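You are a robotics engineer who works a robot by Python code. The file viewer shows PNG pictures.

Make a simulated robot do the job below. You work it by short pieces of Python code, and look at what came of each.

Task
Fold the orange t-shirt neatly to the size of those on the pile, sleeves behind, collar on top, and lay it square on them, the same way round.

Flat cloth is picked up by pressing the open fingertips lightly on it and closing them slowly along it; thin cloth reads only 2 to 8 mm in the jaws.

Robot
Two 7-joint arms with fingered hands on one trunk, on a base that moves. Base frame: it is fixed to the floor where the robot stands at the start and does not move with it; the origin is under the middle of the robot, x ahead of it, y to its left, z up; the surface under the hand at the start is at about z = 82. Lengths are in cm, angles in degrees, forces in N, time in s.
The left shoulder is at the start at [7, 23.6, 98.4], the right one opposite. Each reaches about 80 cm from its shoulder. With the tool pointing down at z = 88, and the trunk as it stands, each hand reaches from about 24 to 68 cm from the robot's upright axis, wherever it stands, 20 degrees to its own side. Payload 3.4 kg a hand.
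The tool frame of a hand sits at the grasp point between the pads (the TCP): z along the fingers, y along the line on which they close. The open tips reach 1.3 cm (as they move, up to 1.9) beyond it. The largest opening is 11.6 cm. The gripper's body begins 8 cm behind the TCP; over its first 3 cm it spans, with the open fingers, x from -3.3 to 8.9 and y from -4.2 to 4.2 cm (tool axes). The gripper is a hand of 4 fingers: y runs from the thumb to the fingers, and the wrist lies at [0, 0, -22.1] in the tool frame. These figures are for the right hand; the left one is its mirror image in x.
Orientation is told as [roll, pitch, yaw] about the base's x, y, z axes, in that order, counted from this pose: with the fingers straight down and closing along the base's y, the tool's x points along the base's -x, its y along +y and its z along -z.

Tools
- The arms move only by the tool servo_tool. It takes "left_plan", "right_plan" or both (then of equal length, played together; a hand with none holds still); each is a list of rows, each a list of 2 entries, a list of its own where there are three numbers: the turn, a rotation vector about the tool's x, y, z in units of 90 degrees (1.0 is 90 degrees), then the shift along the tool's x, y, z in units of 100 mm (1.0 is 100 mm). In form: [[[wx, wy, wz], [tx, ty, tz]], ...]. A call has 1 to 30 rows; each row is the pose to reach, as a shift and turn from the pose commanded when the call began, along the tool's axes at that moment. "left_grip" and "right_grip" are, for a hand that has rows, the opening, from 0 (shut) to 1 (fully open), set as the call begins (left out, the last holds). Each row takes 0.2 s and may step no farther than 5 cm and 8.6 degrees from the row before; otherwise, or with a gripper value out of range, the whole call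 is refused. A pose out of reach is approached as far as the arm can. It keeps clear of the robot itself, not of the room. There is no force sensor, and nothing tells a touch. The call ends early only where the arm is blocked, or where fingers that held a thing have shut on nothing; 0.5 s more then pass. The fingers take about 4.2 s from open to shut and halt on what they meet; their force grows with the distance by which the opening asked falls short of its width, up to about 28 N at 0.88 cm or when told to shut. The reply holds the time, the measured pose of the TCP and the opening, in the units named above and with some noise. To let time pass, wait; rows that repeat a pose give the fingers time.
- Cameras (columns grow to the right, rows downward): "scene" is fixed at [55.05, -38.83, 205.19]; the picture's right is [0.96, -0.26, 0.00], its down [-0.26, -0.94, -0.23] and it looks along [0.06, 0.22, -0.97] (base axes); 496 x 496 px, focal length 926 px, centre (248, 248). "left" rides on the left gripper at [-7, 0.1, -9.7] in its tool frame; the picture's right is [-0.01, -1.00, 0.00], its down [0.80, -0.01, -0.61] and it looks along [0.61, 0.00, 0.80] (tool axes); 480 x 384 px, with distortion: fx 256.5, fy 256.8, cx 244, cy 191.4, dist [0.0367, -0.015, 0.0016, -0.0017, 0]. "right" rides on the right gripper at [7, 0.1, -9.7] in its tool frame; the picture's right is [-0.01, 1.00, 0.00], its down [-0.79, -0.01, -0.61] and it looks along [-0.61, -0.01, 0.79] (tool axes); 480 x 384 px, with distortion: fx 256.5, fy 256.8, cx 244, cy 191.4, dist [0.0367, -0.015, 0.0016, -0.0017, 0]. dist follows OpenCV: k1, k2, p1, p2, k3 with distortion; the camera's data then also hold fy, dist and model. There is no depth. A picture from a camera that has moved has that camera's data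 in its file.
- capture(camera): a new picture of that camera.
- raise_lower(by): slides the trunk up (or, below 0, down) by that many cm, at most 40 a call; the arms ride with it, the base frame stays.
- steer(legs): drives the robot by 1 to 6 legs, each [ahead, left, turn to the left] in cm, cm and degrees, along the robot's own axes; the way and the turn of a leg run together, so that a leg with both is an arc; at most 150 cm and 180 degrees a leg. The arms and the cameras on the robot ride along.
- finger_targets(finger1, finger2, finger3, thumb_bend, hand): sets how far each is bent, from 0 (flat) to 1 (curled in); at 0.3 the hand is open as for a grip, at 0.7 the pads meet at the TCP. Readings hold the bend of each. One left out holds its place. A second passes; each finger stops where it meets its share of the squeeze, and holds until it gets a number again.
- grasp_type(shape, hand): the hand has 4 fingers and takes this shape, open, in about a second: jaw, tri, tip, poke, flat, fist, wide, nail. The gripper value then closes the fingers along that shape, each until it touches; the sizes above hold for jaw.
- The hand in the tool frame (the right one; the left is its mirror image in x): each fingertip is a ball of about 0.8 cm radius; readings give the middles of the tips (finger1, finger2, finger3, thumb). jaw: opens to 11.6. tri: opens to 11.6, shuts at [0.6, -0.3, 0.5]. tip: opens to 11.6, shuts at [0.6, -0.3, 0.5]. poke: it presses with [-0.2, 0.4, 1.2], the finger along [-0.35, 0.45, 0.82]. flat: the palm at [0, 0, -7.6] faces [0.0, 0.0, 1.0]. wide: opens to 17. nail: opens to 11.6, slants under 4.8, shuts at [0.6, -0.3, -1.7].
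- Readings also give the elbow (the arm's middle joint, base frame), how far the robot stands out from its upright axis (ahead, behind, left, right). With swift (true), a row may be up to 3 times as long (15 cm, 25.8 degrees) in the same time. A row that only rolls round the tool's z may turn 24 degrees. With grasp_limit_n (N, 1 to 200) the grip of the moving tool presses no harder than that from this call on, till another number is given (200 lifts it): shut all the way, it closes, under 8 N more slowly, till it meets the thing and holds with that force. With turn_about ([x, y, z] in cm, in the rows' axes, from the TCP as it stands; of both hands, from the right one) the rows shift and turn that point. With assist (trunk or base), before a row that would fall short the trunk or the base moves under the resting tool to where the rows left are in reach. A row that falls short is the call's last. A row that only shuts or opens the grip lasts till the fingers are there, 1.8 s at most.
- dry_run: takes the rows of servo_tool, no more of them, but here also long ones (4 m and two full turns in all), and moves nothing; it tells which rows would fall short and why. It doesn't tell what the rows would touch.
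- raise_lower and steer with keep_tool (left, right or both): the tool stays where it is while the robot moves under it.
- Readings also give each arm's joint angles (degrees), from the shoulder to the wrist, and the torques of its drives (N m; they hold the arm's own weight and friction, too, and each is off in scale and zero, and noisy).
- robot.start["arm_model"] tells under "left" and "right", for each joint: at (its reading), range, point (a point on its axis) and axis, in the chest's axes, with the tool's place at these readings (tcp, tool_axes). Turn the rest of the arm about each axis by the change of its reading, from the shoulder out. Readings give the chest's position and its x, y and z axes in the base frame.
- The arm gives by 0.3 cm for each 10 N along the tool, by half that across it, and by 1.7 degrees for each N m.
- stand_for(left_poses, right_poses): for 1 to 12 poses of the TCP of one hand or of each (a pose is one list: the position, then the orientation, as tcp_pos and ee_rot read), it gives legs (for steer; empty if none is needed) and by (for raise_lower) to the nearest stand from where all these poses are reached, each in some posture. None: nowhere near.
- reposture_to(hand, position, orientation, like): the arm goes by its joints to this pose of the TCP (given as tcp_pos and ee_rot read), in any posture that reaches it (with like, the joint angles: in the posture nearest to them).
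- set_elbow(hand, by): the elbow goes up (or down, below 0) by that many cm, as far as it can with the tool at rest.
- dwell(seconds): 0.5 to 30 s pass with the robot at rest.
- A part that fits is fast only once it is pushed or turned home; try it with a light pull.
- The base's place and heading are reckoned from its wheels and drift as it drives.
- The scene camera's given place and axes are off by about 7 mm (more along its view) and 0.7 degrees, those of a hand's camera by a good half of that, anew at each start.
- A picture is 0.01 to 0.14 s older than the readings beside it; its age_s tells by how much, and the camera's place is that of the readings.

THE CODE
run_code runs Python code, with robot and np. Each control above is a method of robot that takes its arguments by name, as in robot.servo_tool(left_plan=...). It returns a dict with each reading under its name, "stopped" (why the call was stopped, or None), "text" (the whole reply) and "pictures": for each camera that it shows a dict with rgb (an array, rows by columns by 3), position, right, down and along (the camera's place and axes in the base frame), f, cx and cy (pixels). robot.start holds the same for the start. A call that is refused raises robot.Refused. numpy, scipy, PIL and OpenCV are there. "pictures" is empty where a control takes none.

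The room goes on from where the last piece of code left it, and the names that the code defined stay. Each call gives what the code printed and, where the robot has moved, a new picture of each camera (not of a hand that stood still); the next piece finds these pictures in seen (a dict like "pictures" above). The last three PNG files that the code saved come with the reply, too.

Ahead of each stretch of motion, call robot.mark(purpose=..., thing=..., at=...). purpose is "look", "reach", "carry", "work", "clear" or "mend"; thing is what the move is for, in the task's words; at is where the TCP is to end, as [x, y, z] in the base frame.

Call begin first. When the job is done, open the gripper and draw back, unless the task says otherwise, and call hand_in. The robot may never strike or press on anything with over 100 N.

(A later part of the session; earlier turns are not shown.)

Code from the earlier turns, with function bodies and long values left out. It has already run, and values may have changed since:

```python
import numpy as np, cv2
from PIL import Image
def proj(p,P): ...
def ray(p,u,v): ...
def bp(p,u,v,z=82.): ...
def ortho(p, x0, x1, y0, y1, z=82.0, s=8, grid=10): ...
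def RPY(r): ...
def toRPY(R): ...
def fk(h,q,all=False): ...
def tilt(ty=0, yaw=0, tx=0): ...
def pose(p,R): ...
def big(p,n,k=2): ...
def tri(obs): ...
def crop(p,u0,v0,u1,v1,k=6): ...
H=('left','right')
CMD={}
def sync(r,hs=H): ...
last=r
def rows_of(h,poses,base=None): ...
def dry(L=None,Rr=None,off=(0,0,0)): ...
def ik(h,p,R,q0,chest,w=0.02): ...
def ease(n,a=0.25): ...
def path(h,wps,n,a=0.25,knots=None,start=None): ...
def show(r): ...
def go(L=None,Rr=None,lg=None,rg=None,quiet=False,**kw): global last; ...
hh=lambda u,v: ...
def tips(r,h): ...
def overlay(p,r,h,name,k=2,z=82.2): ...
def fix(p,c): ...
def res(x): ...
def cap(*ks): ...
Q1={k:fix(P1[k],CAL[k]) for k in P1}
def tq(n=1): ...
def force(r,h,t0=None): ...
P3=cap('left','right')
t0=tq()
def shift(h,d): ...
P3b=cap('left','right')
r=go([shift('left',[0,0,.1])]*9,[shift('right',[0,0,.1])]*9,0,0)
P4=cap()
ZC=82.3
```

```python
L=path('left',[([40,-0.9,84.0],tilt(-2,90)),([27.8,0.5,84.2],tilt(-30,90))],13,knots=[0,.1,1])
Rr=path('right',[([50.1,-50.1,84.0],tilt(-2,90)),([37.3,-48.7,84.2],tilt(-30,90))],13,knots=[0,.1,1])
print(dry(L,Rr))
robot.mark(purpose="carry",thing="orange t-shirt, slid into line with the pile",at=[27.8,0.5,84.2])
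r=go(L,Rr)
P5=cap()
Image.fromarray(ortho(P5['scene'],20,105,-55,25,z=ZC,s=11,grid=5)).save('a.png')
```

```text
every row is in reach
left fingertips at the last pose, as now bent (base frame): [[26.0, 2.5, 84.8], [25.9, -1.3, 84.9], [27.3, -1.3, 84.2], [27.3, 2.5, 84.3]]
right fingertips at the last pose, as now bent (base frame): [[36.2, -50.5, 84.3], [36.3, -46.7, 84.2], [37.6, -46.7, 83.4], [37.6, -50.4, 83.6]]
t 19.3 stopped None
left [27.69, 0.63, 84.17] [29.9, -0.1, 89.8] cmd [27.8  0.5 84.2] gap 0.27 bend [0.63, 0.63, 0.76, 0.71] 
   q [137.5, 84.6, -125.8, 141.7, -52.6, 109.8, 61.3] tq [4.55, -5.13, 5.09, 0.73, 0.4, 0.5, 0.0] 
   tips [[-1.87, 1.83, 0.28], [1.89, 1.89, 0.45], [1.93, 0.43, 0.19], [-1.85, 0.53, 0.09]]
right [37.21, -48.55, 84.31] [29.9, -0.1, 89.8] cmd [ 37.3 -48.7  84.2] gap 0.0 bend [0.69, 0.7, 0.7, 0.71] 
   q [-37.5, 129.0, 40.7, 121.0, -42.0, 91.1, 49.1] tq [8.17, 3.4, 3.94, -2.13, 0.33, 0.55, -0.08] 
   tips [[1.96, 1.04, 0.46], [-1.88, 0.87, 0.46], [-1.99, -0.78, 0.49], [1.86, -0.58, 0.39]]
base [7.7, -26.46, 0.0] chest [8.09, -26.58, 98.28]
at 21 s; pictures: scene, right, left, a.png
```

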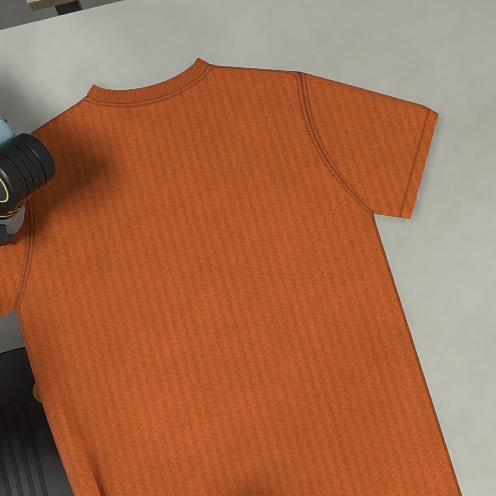

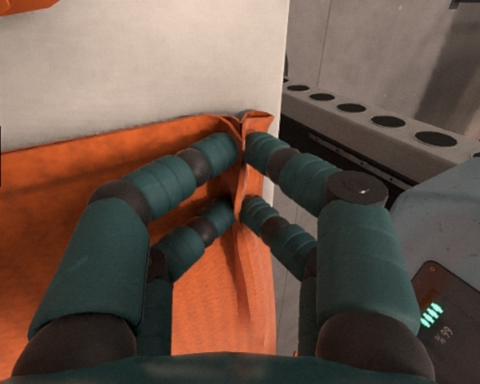

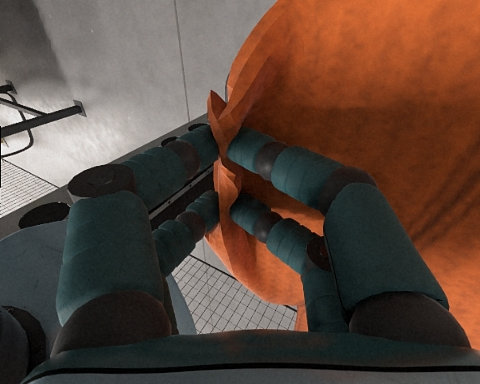

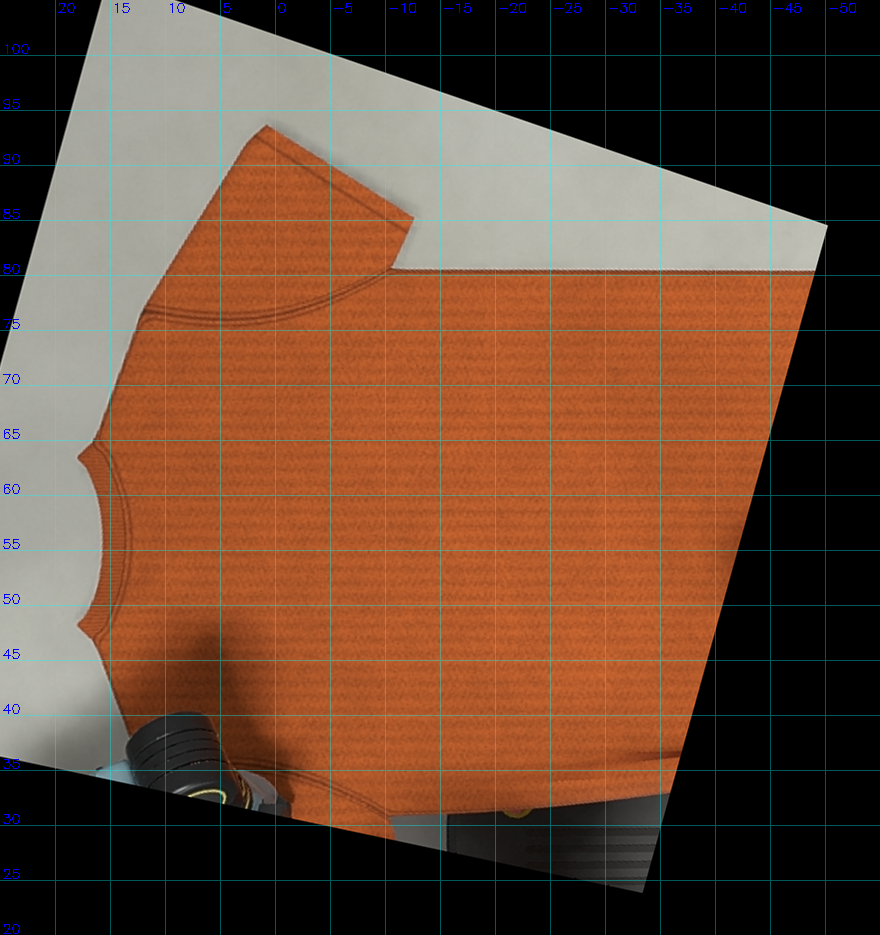

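```python
kn=[0,.22,.5,.76,1]
L=path('left',[([32.5,0.5,90.7],tilt(-30,90)),([41.5,0.5,97],tilt(-28,90)),([51,0.5,94.5],tilt(-32,90)),([57,0.5,85.6],tilt(-40,90))],20,knots=kn)
Rr=path('right',[([39.6,-48.8,87.2],tilt(-30,90)),([42.8,-49.0,89.2],tilt(-35,90)),([45.7,-48.9,88.3],tilt(-40,90)),([47.2,-48.7,85.4],tilt(-45,90))],20,knots=kn)
t=dry(L,Rr); print(t)
if t.startswith('every'):
    robot.mark(purpose="work",thing="near side and sleeve of the orange t-shirt",at=[57,0.5,85.6])
    r=go(L,Rr)
    P6=cap()
    Image.fromarray(ortho(P6['scene'],20,105,-55,25,z=83,s=11,grid=5)).save('a.png')
```

```text
left hand would fall short: row 17, 18, 19, 20 (row 17: joint 3, 6 at its end (1 is at the shoulder); short by 2.3 cm and 2.0 degrees; the last pose is in reach with the trunk moved by 5.0 cm; with assist the robot looks for a place from which the rows are in reach)
left fingertips at the last pose, as now bent (base frame): [[55.3, 2.5, 86.6], [55.2, -1.3, 86.5], [56.5, -1.3, 85.8], [56.5, 2.5, 85.8]]
right fingertips at the last pose, as now bent (base frame): [[46.0, -50.5, 85.9], [46.2, -46.7, 85.7], [47.3, -46.7, 84.6], [47.2, -50.5, 84.8]]
at 26 s; pictures: scene
```

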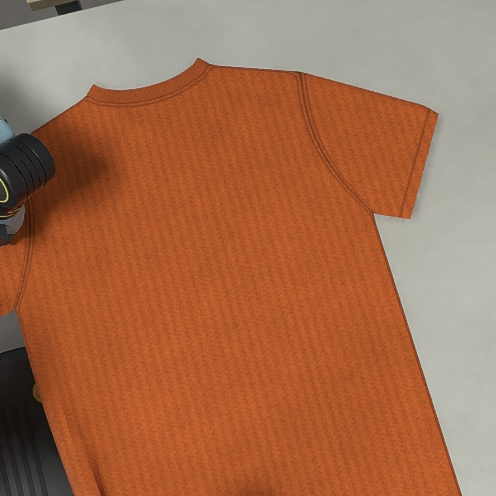

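```python
L=path('left',[([32.5,0.5,90.7],tilt(-28,90)),([41.5,0.5,97],tilt(-24,90)),([51,0.5,94.5],tilt(-25,90)),([56.8,0.5,85.6],tilt(-30,90))],20,knots=kn)
t=dry(L,Rr); print(t)
if t.startswith('every'):
    robot.mark(purpose="work",thing="near side and sleeve of the orange t-shirt",at=[56.8,0.5,85.6])
    r=go(L,Rr)
    P6=cap()
    Image.fromarray(ortho(P6['scene'],20,105,-55,25,z=83,s=11,grid=5)).save('a.png')
```

```text
every row is in reach
left fingertips at the last pose, as now bent (base frame): [[55.0, 2.5, 86.3], [54.8, -1.3, 86.2], [56.3, -1.3, 85.7], [56.3, 2.5, 85.7]]
right fingertips at the last pose, as now bent (base frame): [[46.0, -50.5, 85.9], [46.2, -46.7, 85.7], [47.3, -46.7, 84.6], [47.2, -50.5, 84.8]]
t 33.0 stopped None
left [56.69, 0.62, 85.61] [30.0, 0.2, 90.2] cmd [56.8  0.5 85.6] gap 0.25 bend [0.63, 0.63, 0.76, 0.71] 
   q [115.1, 29.6, -126.8, 58.7, -48.5, 110.6, 21.1] tq [11.51, -2.58, 5.02, -1.67, -0.18, 0.61, 0.02] 
   tips [[-1.87, 1.83, 0.28], [1.89, 1.89, 0.45], [1.93, 0.43, 0.19], [-1.85, 0.53, 0.09]]
right [47.09, -48.58, 85.55] [44.7, 0.0, 89.9] cmd [ 47.2 -48.7  85.4] gap 0.0 bend [0.69, 0.7, 0.7, 0.71] 
   q [-60.2, 146.1, 50.1, 81.6, -35.9, 110.5, 36.2] tq [11.98, 1.64, 4.12, -2.61, 0.32, 0.58, -0.09] 
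   tips [[1.96, 1.04, 0.46], [-1.88, 0.87, 0.46], [-1.96, -0.7, 0.52], [1.86, -0.58, 0.39]]
base [7.7, -26.46, 0.0] chest [8.24, -26.6, 98.37]
at 33 s; pictures: scene, right, left, a.png
```

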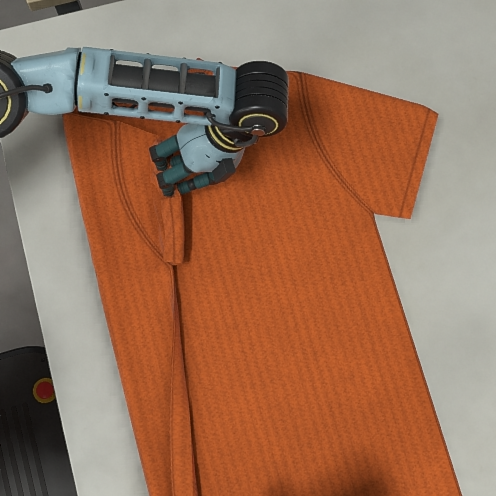

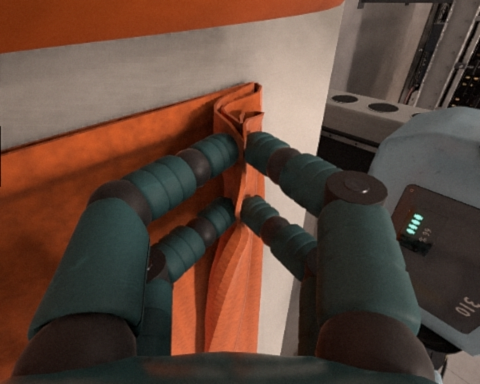

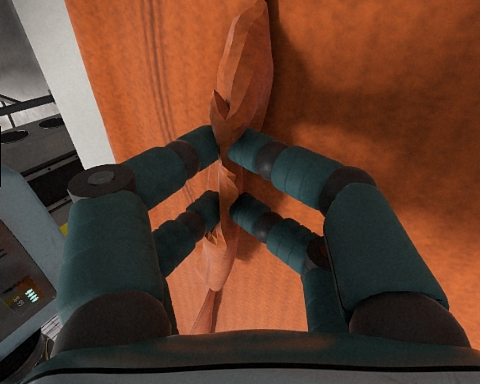

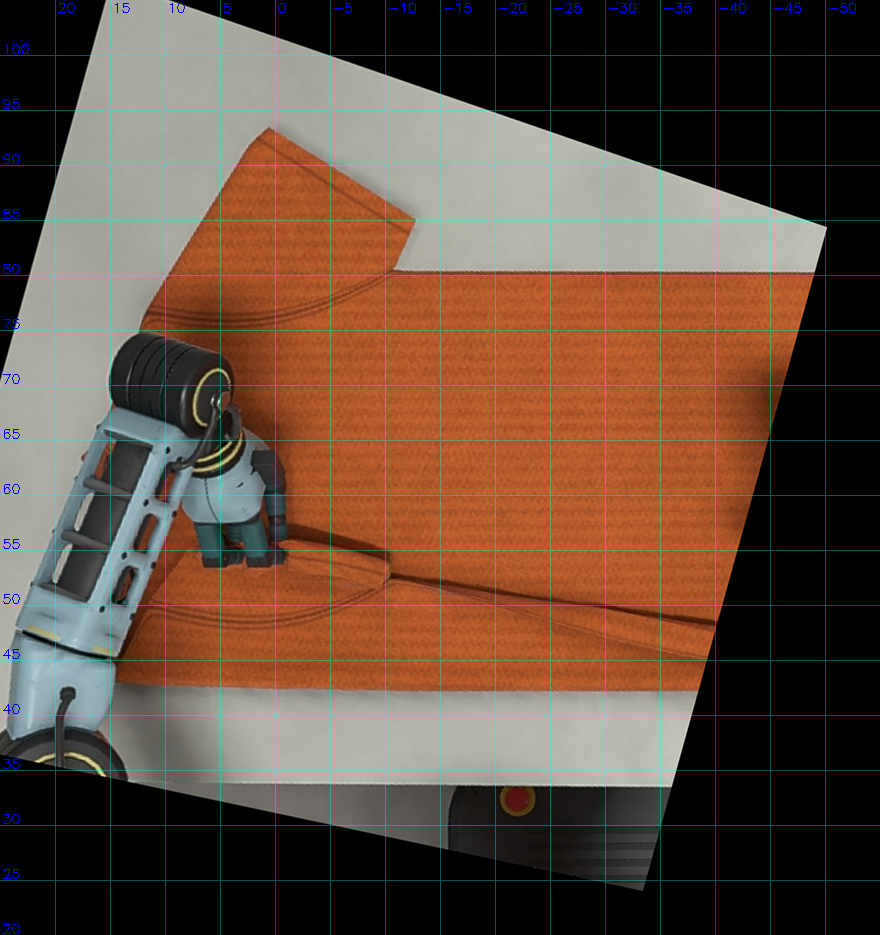

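```python
def off(h,ds): return [shift(h,d) for d in ds]
ds=[[0,0,0],[.2,0,0.1],[.5,0,.2],[1.1,0,.4],[2,0,.8],[3.2,0,1.5],[4.6,0,2.6],[6,0,4],[7.3,0,5.8],[8.3,0,7.6],[8.8,0,8.8]]
tl=np.linspace(0,1,len(ds))**2
L=[(CMD['left'][0]+d,tilt(-30+32*t,90)) for d,t in zip(np.array(ds),np.r_[0,0,0,np.linspace(0.05,1,8)])]
Rr=[(CMD['right'][0]+d,tilt(-45+40*t,90)) for d,t in zip(np.array(ds),np.r_[0,0,0,np.linspace(0.05,1,8)])]
t=dry(L,Rr); print(t)
if t.startswith('every'):
    robot.mark(purpose="clear",thing="near side of the orange t-shirt",at=L[-1][0].tolist())
    r=go(L,Rr,4.4,4.0)
    P7=cap()
    Image.fromarray(ortho(P7['scene'],20,105,-55,25,z=83,s=11,grid=5)).save('a.png')
```

```text
every row is in reach
left fingertips at the last pose, as now bent (base frame): [[63.7, 2.5, 94.1], [63.6, -1.3, 94.0], [65.1, -1.2, 94.3], [65.0, 2.6, 94.3]]
right fingertips at the last pose, as now bent (base frame): [[54.8, -50.5, 93.9], [55.0, -46.7, 93.9], [56.5, -46.7, 93.8], [56.4, -50.5, 93.9]]
t 36.6 stopped None
left [65.49, 0.62, 94.43] [-2.1, 0.2, 90.1] cmd [65.6  0.5 94.4] gap 4.35 bend [0.55, 0.55, 0.55, 0.55] 
   q [126.7, 31.3, -122.5, 59.9, -58.7, 94.2, 21.3] tq [11.54, -2.2, 5.22, -1.49, -0.2, -0.1, 0.08] 
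   tips [[-1.88, 2.98, 0.53], [1.94, 3.01, 0.53], [1.9, -3.05, 0.51], [-1.86, -3.04, 0.53]]
right [55.94, -48.54, 94.34] [5.1, -0.1, 89.8] cmd [ 56.  -48.7  94.2] gap 3.96 bend [0.56, 0.56, 0.56, 0.56] 
   q [-43.8, 141.8, 56.5, 85.7, -52.4, 95.8, 37.9] tq [11.56, 1.6, 4.58, -2.76, 0.06, 0.22, -0.05] 
   tips [[1.95, 2.82, 0.5], [-1.98, 2.81, 0.51], [-1.94, -2.78, 0.51], [1.9, -2.68, 0.52]]
base [7.7, -26.46, 0.0] chest [8.24, -26.6, 98.41]
at 37 s; pictures: scene, right, left, a.png
```

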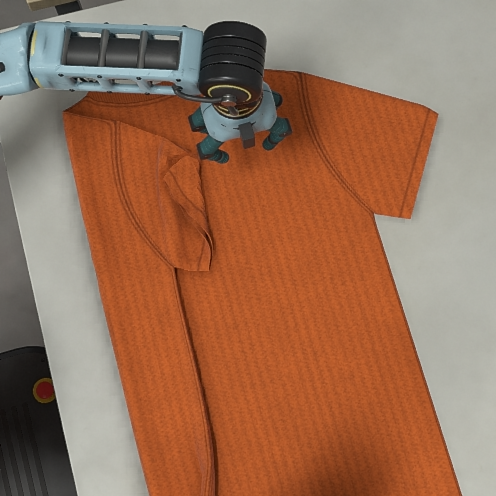

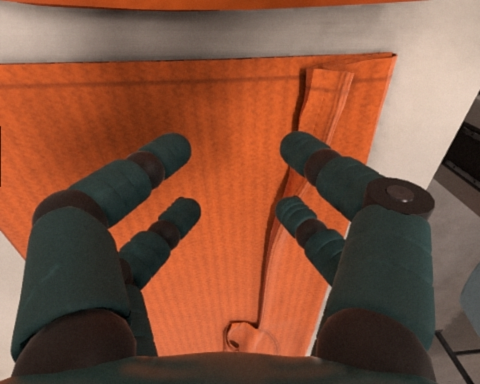

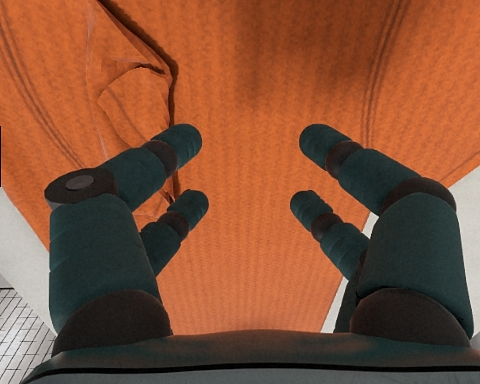

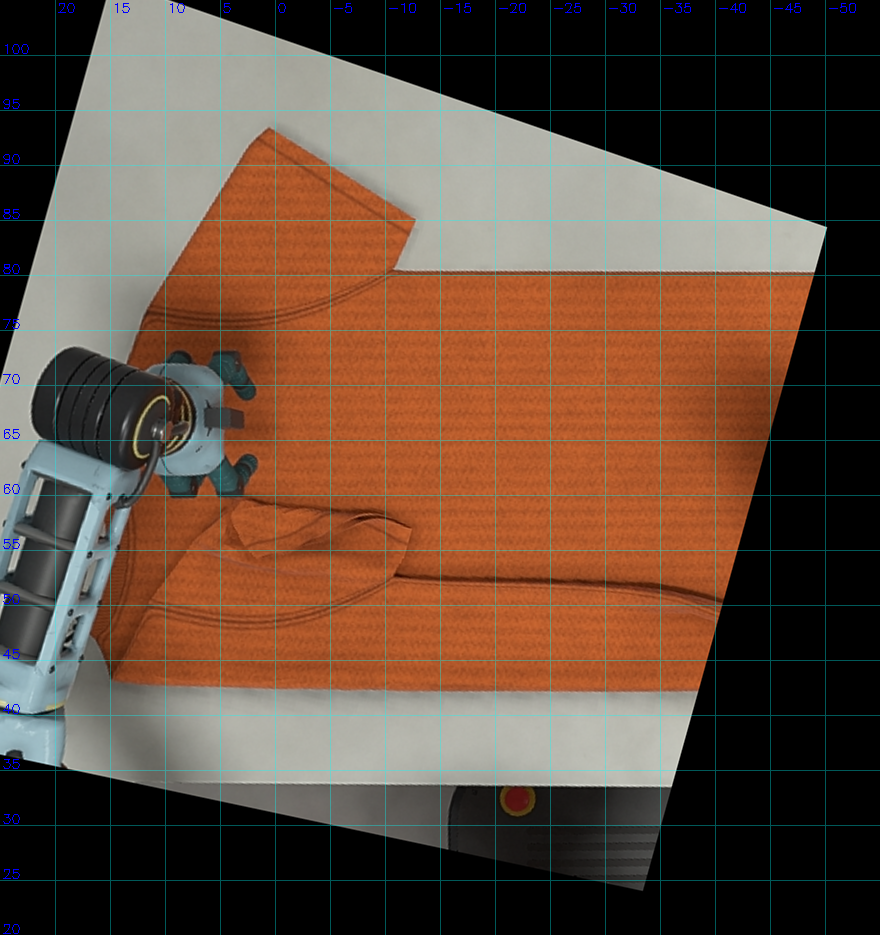

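```python
Image.fromarray(crop(P7['scene'],130,120,260,290,6)).save('a.png')
Image.fromarray(crop(P7['right'],250,30,420,260,5)).save('b.png')
Image.fromarray(crop(P7['left'],40,0,240,240,5)).save('c.png')
for n,(u,v) in dict(fold=(395,54),crest=(308,68),edge=(353,72),hem0=(0,65),hem1=(200,60),far=(0,232),far2=(22,260)).items(): print(n,bp(P7['right'],u,v,82.8 if n in('fold','crest','edge') else 82.3).round(1))
```

```text
fold [ 42.6 -51.9  82.8]
crest [ 49.4 -51.1  82.8]
edge [ 45.7 -50.7  82.8]
hem0 [ 71.7 -51.8  82.3]
hem1 [ 57.7 -51.8  82.3]
far [ 80.2 -35.9  82.3]
far2 [ 80.3 -31.3  82.3]
at 37 s; pictures: a.png, b.png, c.png
```

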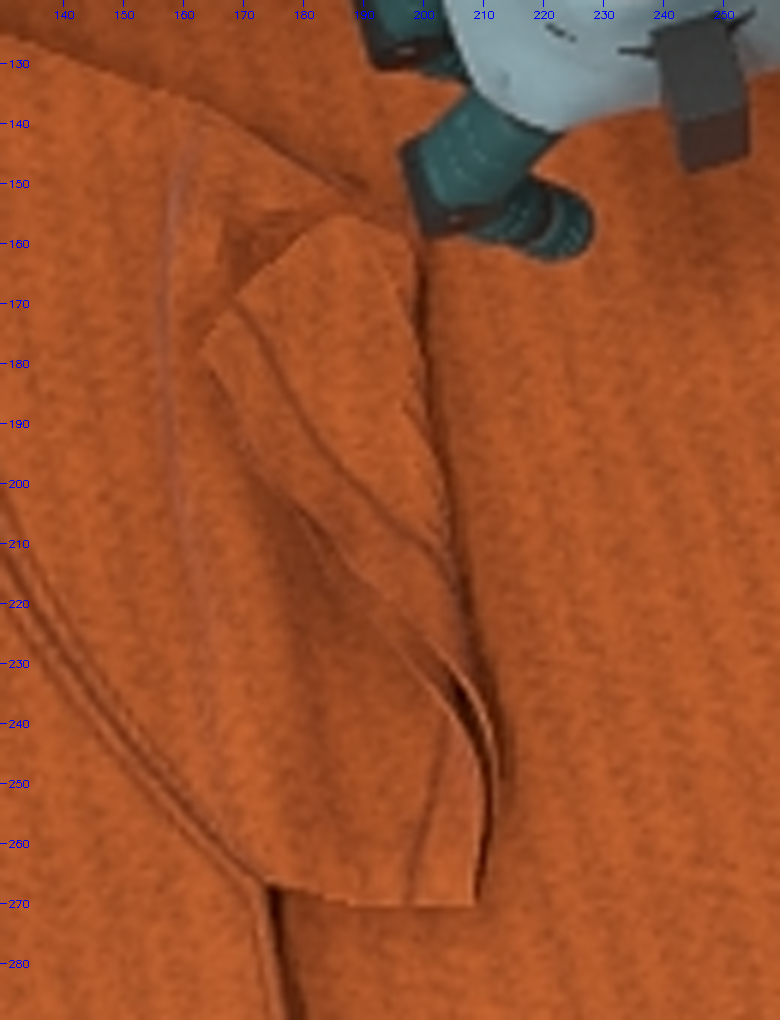

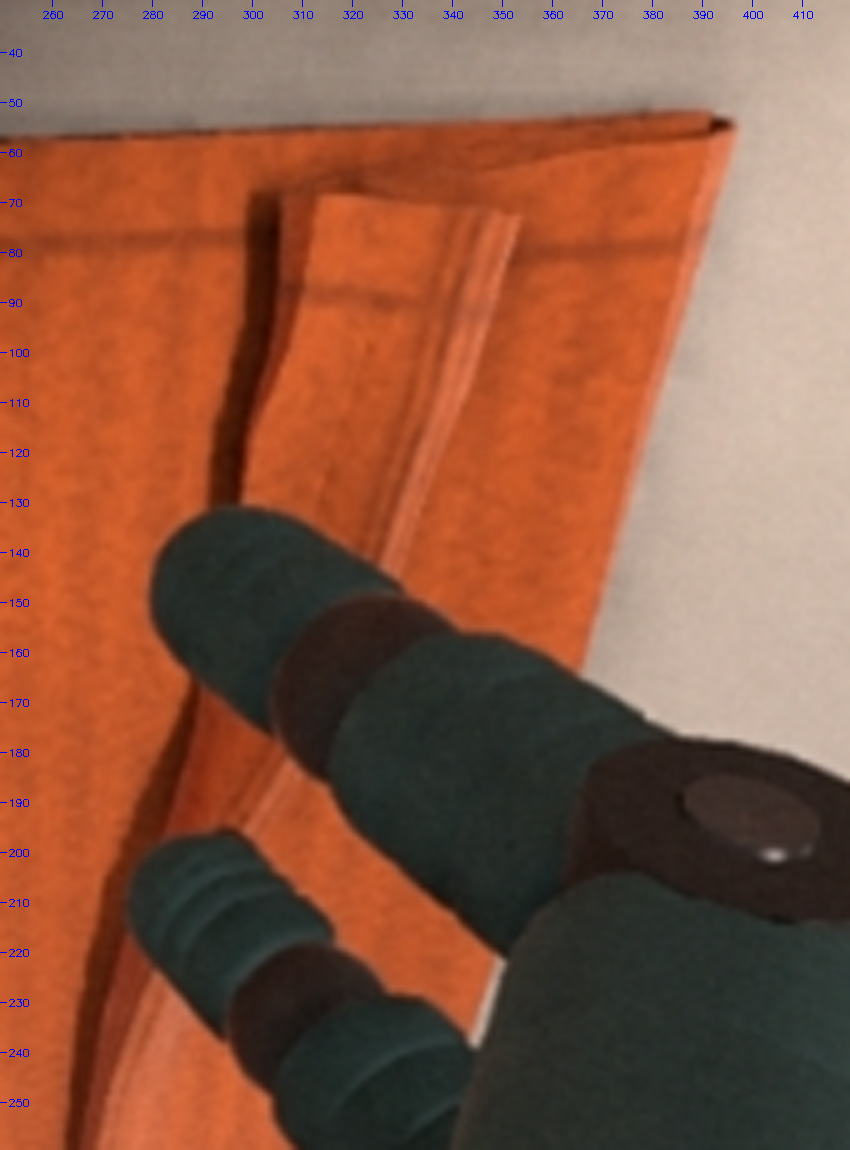

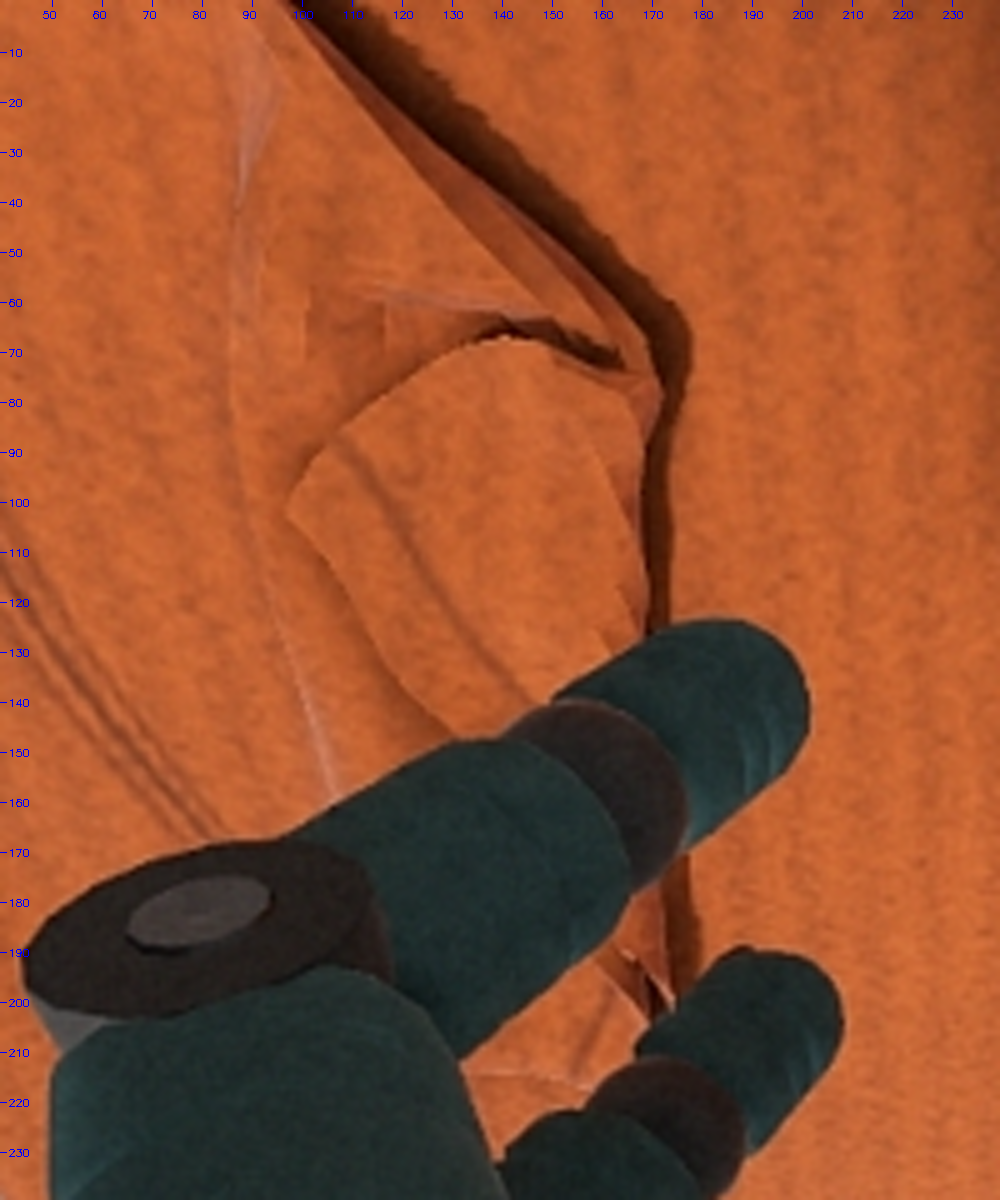

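```python
ch=np.array(last['chest position'])
X,e=tri([(P5['right'],430,315),(P6['right'],413,224),(P6['left'],30,296),(Q1['left'],326,286)]); print('led',X,X-ch,e)
def draw(p,name,k=2):
    im=cv2.resize(p['rgb'],None,fx=k,fy=k,interpolation=cv2.INTER_CUBIC)
    for (x,z,col) in [(10,-16,(255,0,0)),(10,-12,(255,255,0)),(5,-16,(0,255,0)),(0,-16,(0,255,255)),(0,-20,(255,0,255)),(-10,-16,(255,255,255))]:
        pts=np.array([ch+[x,y,z] for y in np.linspace(-8,8,9)]); u,v=proj(p,pts)
        for a,b in zip(u,v):
            if a>-100: cv2.circle(im,(int(a*k),int(b*k)),2,col,-1)
    Image.fromarray(im).save(name)
draw(P6['right'],'a.png'); draw(Q1['left'],'b.png'); draw(P6['left'],'c.png')
```

```text
led [ 20.46 -31.43  90.99] [12.22 -4.83 -7.42] [[0.2, 0.8], [-0.3, -0.3], [0.2, -0.2], [0.2, 0.3]]
at 37 s; pictures: a.png, b.png, c.png
```

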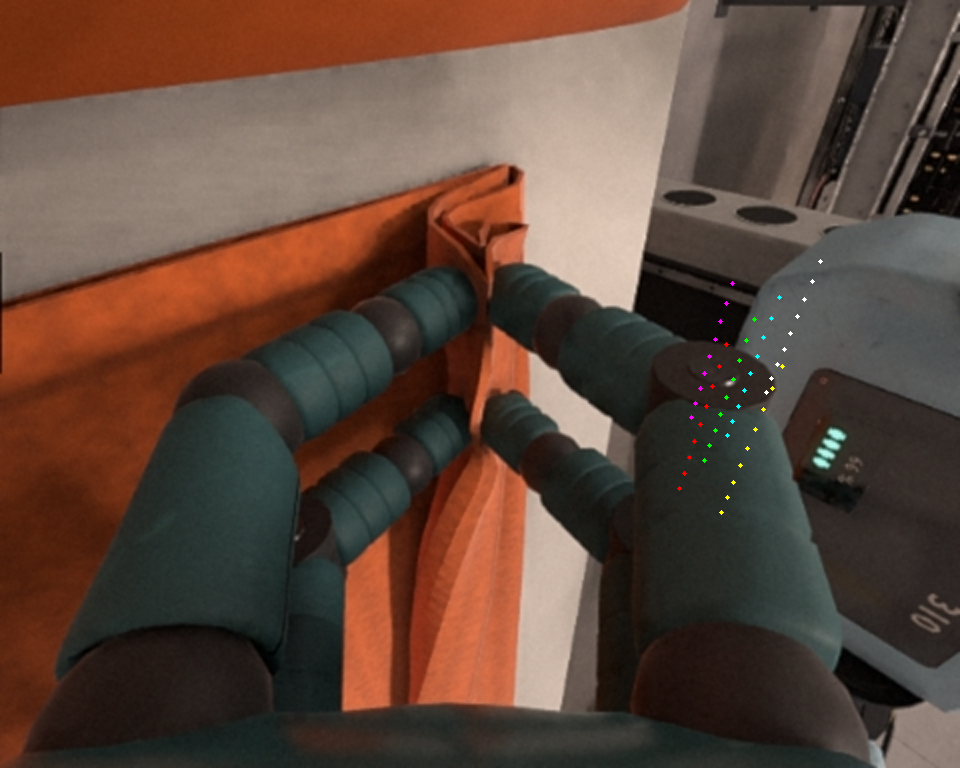

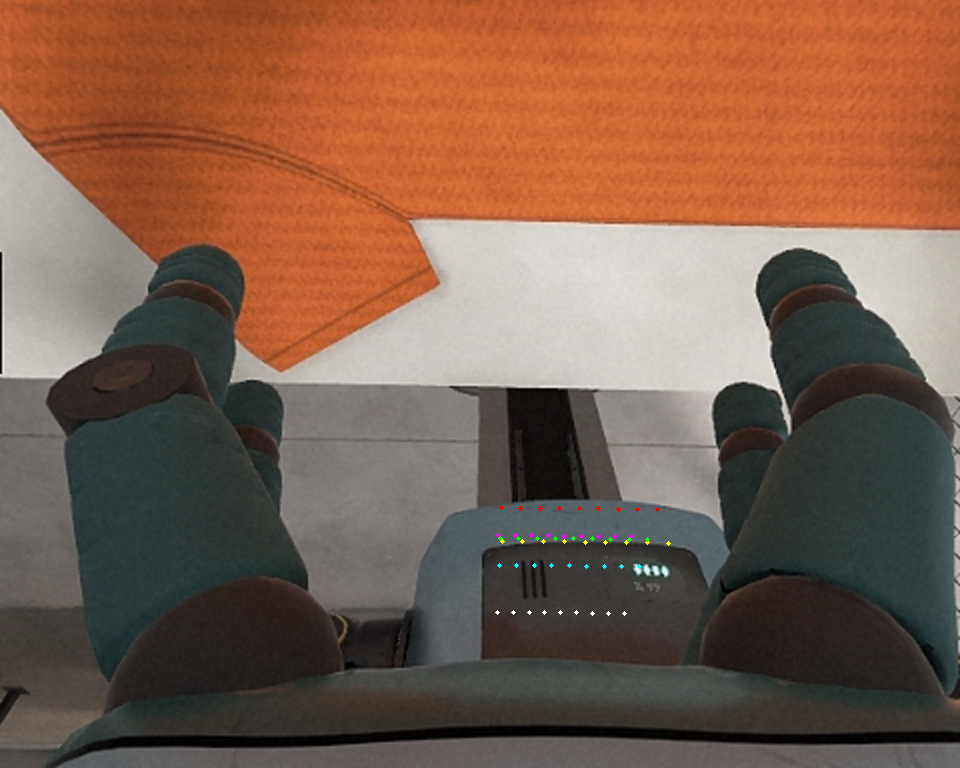

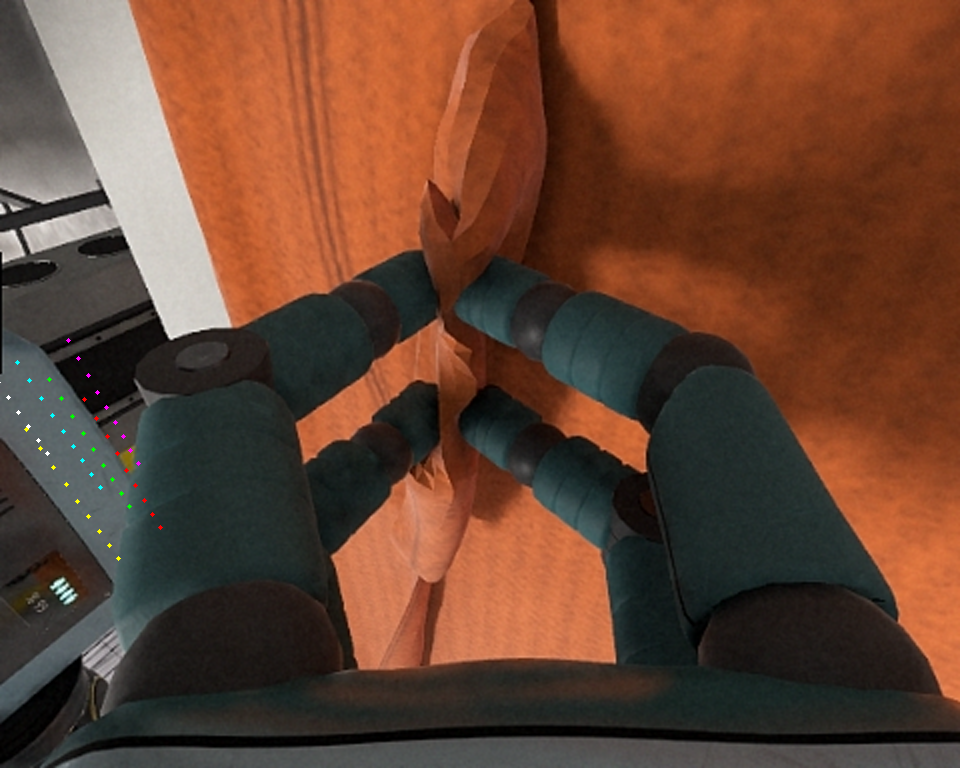

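```python
for n,(u,v) in dict(tip=(438,114),low=(410,218),pit=(374,213),sh=(300,72),side=(460,494),top=(424,106)).items(): print(n,bp(P7['scene'],u,v,ZC).round(1))
def dry2(seq,h):
    ps=[(np.array(p,float)-np.array(o,float),R) for p,R,o in seq]
    return (dry(ps,None) if h=='left' else dry(None,ps)).split('\n')[0]
for up,fw,bk in ((7,20.5,18),(6,21,18),(6,20,20)):
    o1=(fw,0,up); o2=(fw-bk,0,up)
    print(up,fw,bk)
    print(dry2([([91.2,.8,88],tilt(0,90),o1),([91.2,.8,83.2],tilt(0,90),o1),([89.6,.8,83.2],tilt(0,90),o1),([85,.8,91],tilt(10,90),o1),([80,.8,96],tilt(20,90),o1),([80-bk,.8,96],tilt(20,90),o2),([56,.8,91],tilt(32,90),o2),([52.5,.8,86],tilt(40,90),o2),([46,.8,86],tilt(20,90),o2),([44,.8,94],tilt(0,90),o2)],'left'))
    print(dry2([([78.5,-48.7,88],tilt(0,90),o1),([78.5,-48.7,83.2],tilt(0,90),o1),([77,-48.7,83.2],tilt(0,90),o1),([73,-48.7,87],tilt(10,90),o1),([69,-48.7,89.5],tilt(20,90),o1),([69,-48.7,89.5],tilt(20,90),o2),([65,-48.7,88],tilt(32,90),o2),([62.5,-48.7,85.4],tilt(45,90),o2),([56,-48.7,85.4],tilt(20,90),o2)],'right'))
```

```text
tip [93.7  0.7 82.3]
low [ 85.3 -12.6  82.3]
pit [ 80.8 -10.6  82.3]
sh [76.8 12.  82.3]
side [ 80.3 -48.9  82.3]
top [92.1  2.4 82.3]
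7 20.5 18
left hand would fall short: row 8, 9 (row 8: joint 4 at its end (1 is at the shoulder); short by 2.5 cm and 3.0 degrees; another posture of the arm reaches the last pose; with assist the robot looks for a place from which the rows are in reach)
every row is in reach
6 21 18
left hand would fall short: row 8, 9 (row 8: joint 4 at its end (1 is at the shoulder); short by 3.0 cm and 4.0 degrees; another posture of the arm reaches the last pose; with assist the robot looks for a place from which the rows are in reach)
every row is in reach
6 20 20
every row is in reach
every row is in reach
at 37 s; pictures: scene
```

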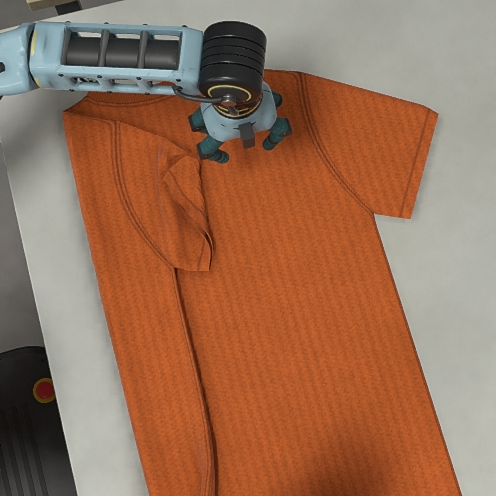

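```python
robot.mark(purpose="reach",thing="far sleeve and far hem corner of the orange t-shirt",at=[91.2,0.8,84])
r=robot.raise_lower(by=6); print(r['stopped'])
r=robot.steer(legs=[[20,0,0]]); last=r; sync(r); show(r); print(r['text'].split('clock')[0])
if not r['stopped']:
    L=path('left',[([91.0,0.6,88],tilt(0,90))],7,a=.35)
    Rr=path('right',[([78.8,-48.9,88],tilt(0,90))],7,a=.35)
    r=go(L,Rr,3.3,3.0)
    P8=cap()
    overlay(P8['left'],last,'left','a.png',z=ZC); overlay(P8['right'],last,'right','b.png',z=ZC)
```

```text
None
t 40.2 stopped None
left [85.47, 0.79, 100.38] [-1.9, 0.2, 90.1] cmd [ 85.47   0.79 100.38] gap 4.35 bend [0.55, 0.55, 0.55, 0.55] 
   q [126.9, 31.0, -123.1, 59.5, -58.1, 94.2, 20.9] tq [11.86, -2.33, 5.29, -1.57, -0.3, -0.16, 0.06] 
   tips [[-1.88, 2.98, 0.53], [1.94, 3.01, 0.53], [1.9, -3.05, 0.51], [-1.86, -3.04, 0.53]]
right [75.82, -48.39, 100.27] [5.2, -0.1, 89.8] cmd [ 75.82 -48.39 100.27] gap 3.96 bend [0.56, 0.56, 0.56, 0.56] 
   q [-44.6, 141.4, 57.8, 85.6, -53.1, 96.4, 38.4] tq [11.75, 1.5, 4.78, -2.8, 0.01, 0.2, -0.04] 
   tips [[1.95, 2.82, 0.5], [-1.98, 2.81, 0.51], [-1.94, -2.78, 0.51], [1.9, -2.68, 0.52]]
base [27.4, -26.61, -0.1] chest [28.19, -26.43, 104.34]

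t 42.9 stopped None
left [90.83, 0.58, 88.07] [-0.3, 0.0, 90.1] cmd [91.   0.6 88. ] gap 3.26 bend [0.59, 0.59, 0.59, 0.59] 
   q [107.8, 21.7, -122.9, 40.9, -59.7, 85.9, 13.4] tq [13.26, -1.04, 4.34, -1.39, -0.24, -0.04, 0.08] 
   tips [[-1.92, 2.52, 0.48], [1.86, 2.45, 0.52], [1.96, -2.43, 0.47], [-1.88, -2.42, 0.47]]
right [78.71, -48.9, 88.06] [0.2, 0.0, 89.8] cmd [ 78.8 -48.9  88. ] gap 3.02 bend [0.6, 0.6, 0.6, 0.59] 
   q [-54.0, 139.2, 51.6, 92.8, -63.5, 77.0, 40.2] tq [11.96, 1.82, 4.83, -2.53, -0.02, 0.16, -0.07] 
   tips [[1.83, 2.3, 0.45], [-1.89, 2.32, 0.49], [-1.89, -2.28, 0.59], [1.95, -2.28, 0.4]]
base [27.41, -26.61, -0.1] chest [28.12, -26.44, 104.33]
at 43 s; pictures: scene, right, left, a.png, b.png
```

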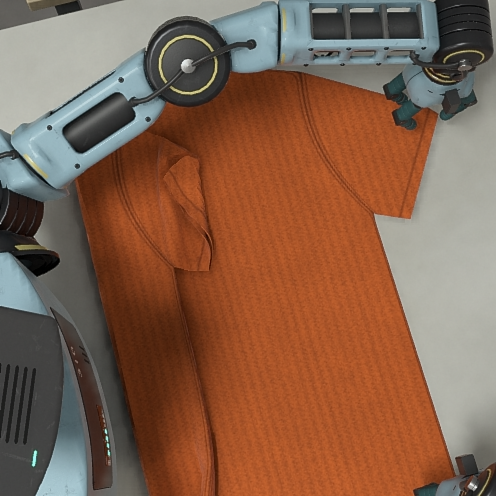

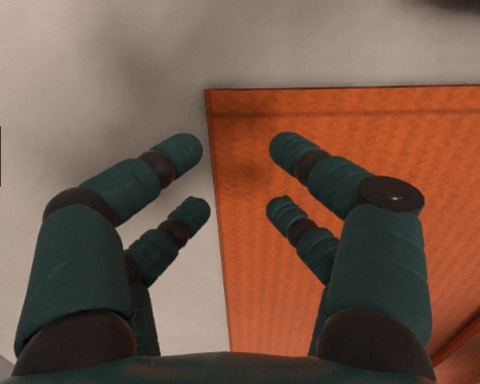

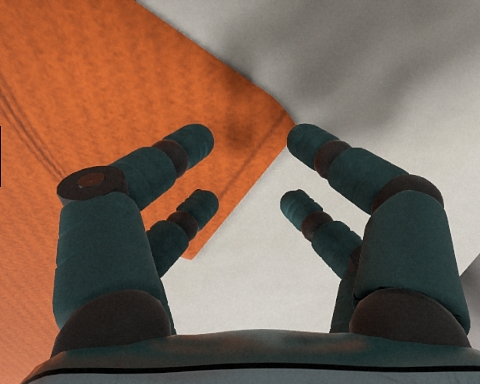

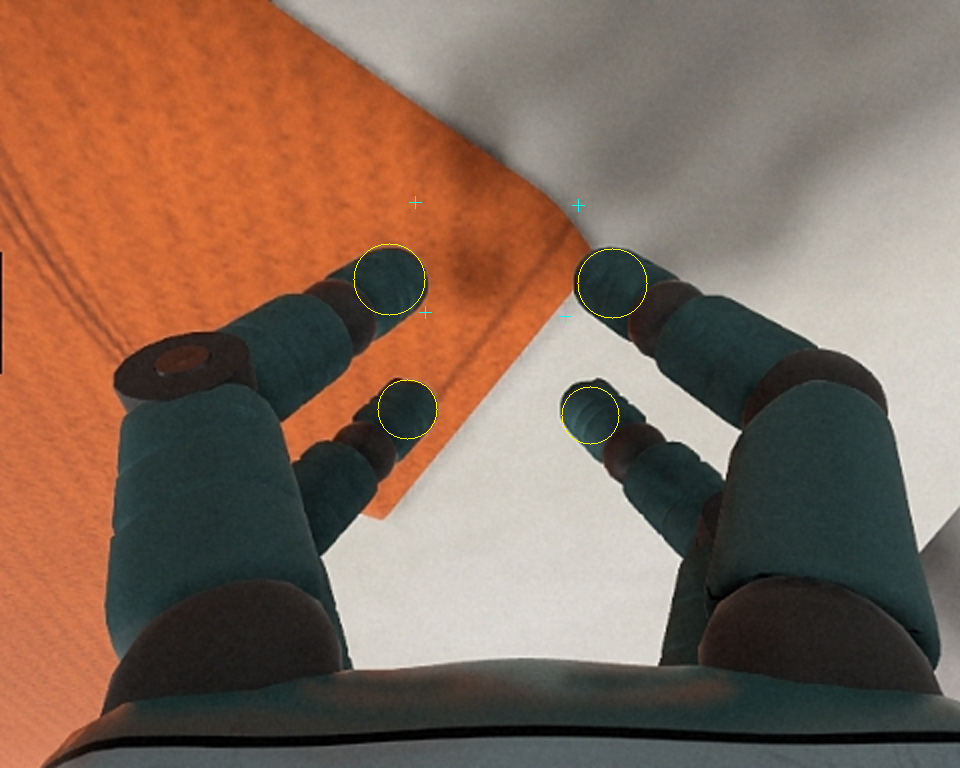

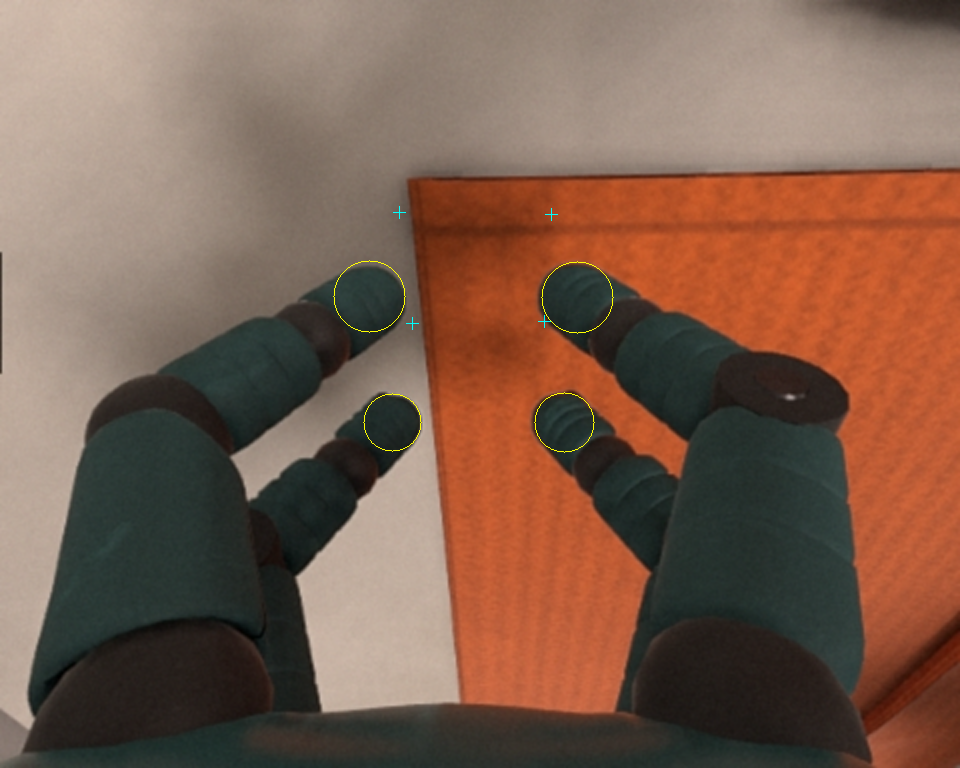

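```python
print(bp(P8['right'],204,89,ZC),bp(P8['right'],230,352,ZC),bp(P8['right'],479,85,ZC),bp(P8['left'],191,259,ZC))
L=path('left',[([90.1,0.8,85],tilt(0,90)),([90.1,0.8,83.1],tilt(0,90))],6,a=.45)
Rr=path('right',[([79.4,-49.1,85],tilt(-5,90)),([79.4,-49.1,82.9],tilt(-5,90))],6,a=.45)
t0=tq()
r=go(L,Rr)
for h in H: print(h,force(r,h,t0[h]))
P9=cap('left','right')
```

```text
[ 80.60148367 -51.81635323  82.3       ] [ 80.61926303 -15.95145891  82.3       ] [ 64.72415477 -51.76446732  82.3       ] [ 85.67693542 -12.39405728  82.3       ]
t 44.7 stopped None
left [89.89, 0.79, 83.52] [-0.5, 0.1, 90.1] cmd [90.1  0.8 83.1] gap 3.28 bend [0.59, 0.59, 0.58, 0.59] 
   q [105.2, 25.4, -123.7, 48.3, -61.5, 79.6, 16.3] tq [9.44, -1.32, 2.85, -0.73, -0.41, 0.31, -0.01] 
   tips [[-1.9, 2.41, 0.37], [1.86, 2.33, 0.42], [1.96, -2.43, 0.47], [-1.88, -2.42, 0.47]]
right [79.4, -49.08, 83.49] [4.0, -0.2, 89.8] cmd [ 79.4 -49.1  82.9] gap 3.09 bend [0.6, 0.6, 0.6, 0.59] 
   q [-60.8, 142.9, 49.8, 86.5, -61.8, 74.7, 36.5] tq [7.06, 1.06, 0.73, -0.08, 0.13, 0.59, -0.03] 
   tips [[1.83, 2.3, 0.45], [-1.89, 2.32, 0.49], [-1.94, -2.23, 0.44], [1.95, -2.28, 0.4]]
base [27.41, -26.61, -0.1] chest [27.91, -26.42, 104.36]
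left [ 0.1 -0.   6.8]
right [4.3 2.1 9.6]
at 45 s; pictures: scene, right, left
```

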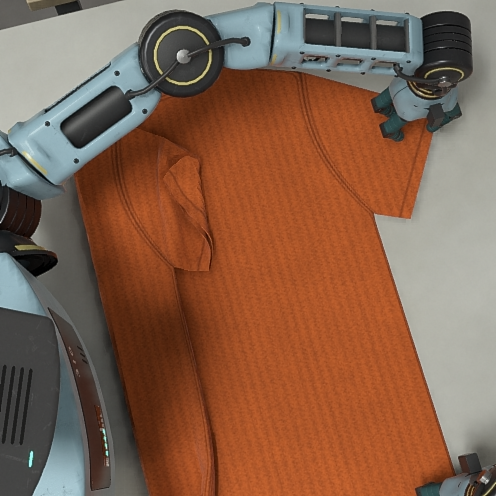

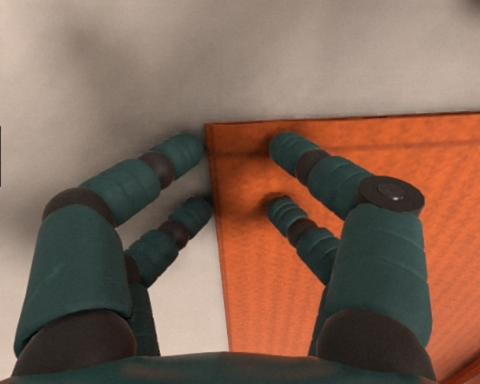

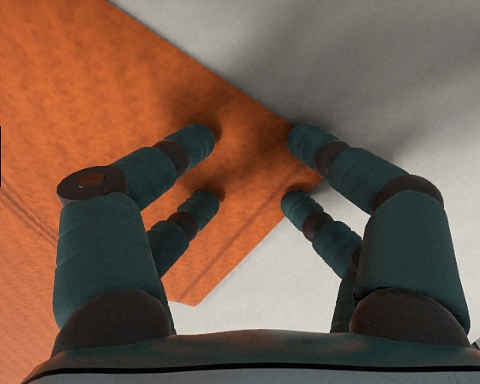

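```python
xs=[-.15,-.4,-.65,-.9,-1.15,-1.35,-1.4,-1.4]
r=go(off('left',[[x,0,0.05] for x in xs]),off('right',[[x,0,0.1] for x in xs]),0,0)
P10=cap()
Image.fromarray(crop(P10['left'],140,60,360,280,4)).save('a.png'); Image.fromarray(crop(P10['right'],140,80,360,300,4)).save('b.png')
Image.fromarray(ortho(P10['scene'],20,105,-55,25,z=ZC,s=11,grid=5)).save('c.png')
```

```text
t 47.1 stopped None
left [88.44, 0.86, 83.47] [-0.1, 0.1, 90.1] cmd [88.7   0.8  83.15] gap 0.0 bend [0.65, 0.66, 0.73, 0.7] 
   q [107.6, 28.9, -124.3, 55.9, -62.5, 78.5, 19.4] tq [10.28, -2.0, 4.17, -0.94, -0.29, 0.07, 0.04] 
   tips [[-1.9, 1.49, 0.42], [1.92, 1.48, 0.42], [1.89, -0.13, 0.43], [-1.88, -0.01, 0.35]]
right [78.0, -49.04, 83.53] [4.5, -0.3, 89.8] cmd [ 78.  -49.1  83. ] gap 0.0 bend [0.7, 0.71, 0.69, 0.7] 
   q [-60.2, 140.5, 50.7, 90.4, -63.2, 75.3, 38.7] tq [6.72, 2.02, 1.47, -0.4, 0.12, 0.31, -0.07] 
   tips [[1.84, 0.69, 0.47], [-1.9, 0.71, 0.49], [-1.89, -0.92, 0.51], [1.85, -0.91, 0.45]]
base [27.41, -26.62, -0.1] chest [27.95, -26.42, 104.35]
at 48 s; pictures: scene, right, left, a.png, b.png, c.png
```

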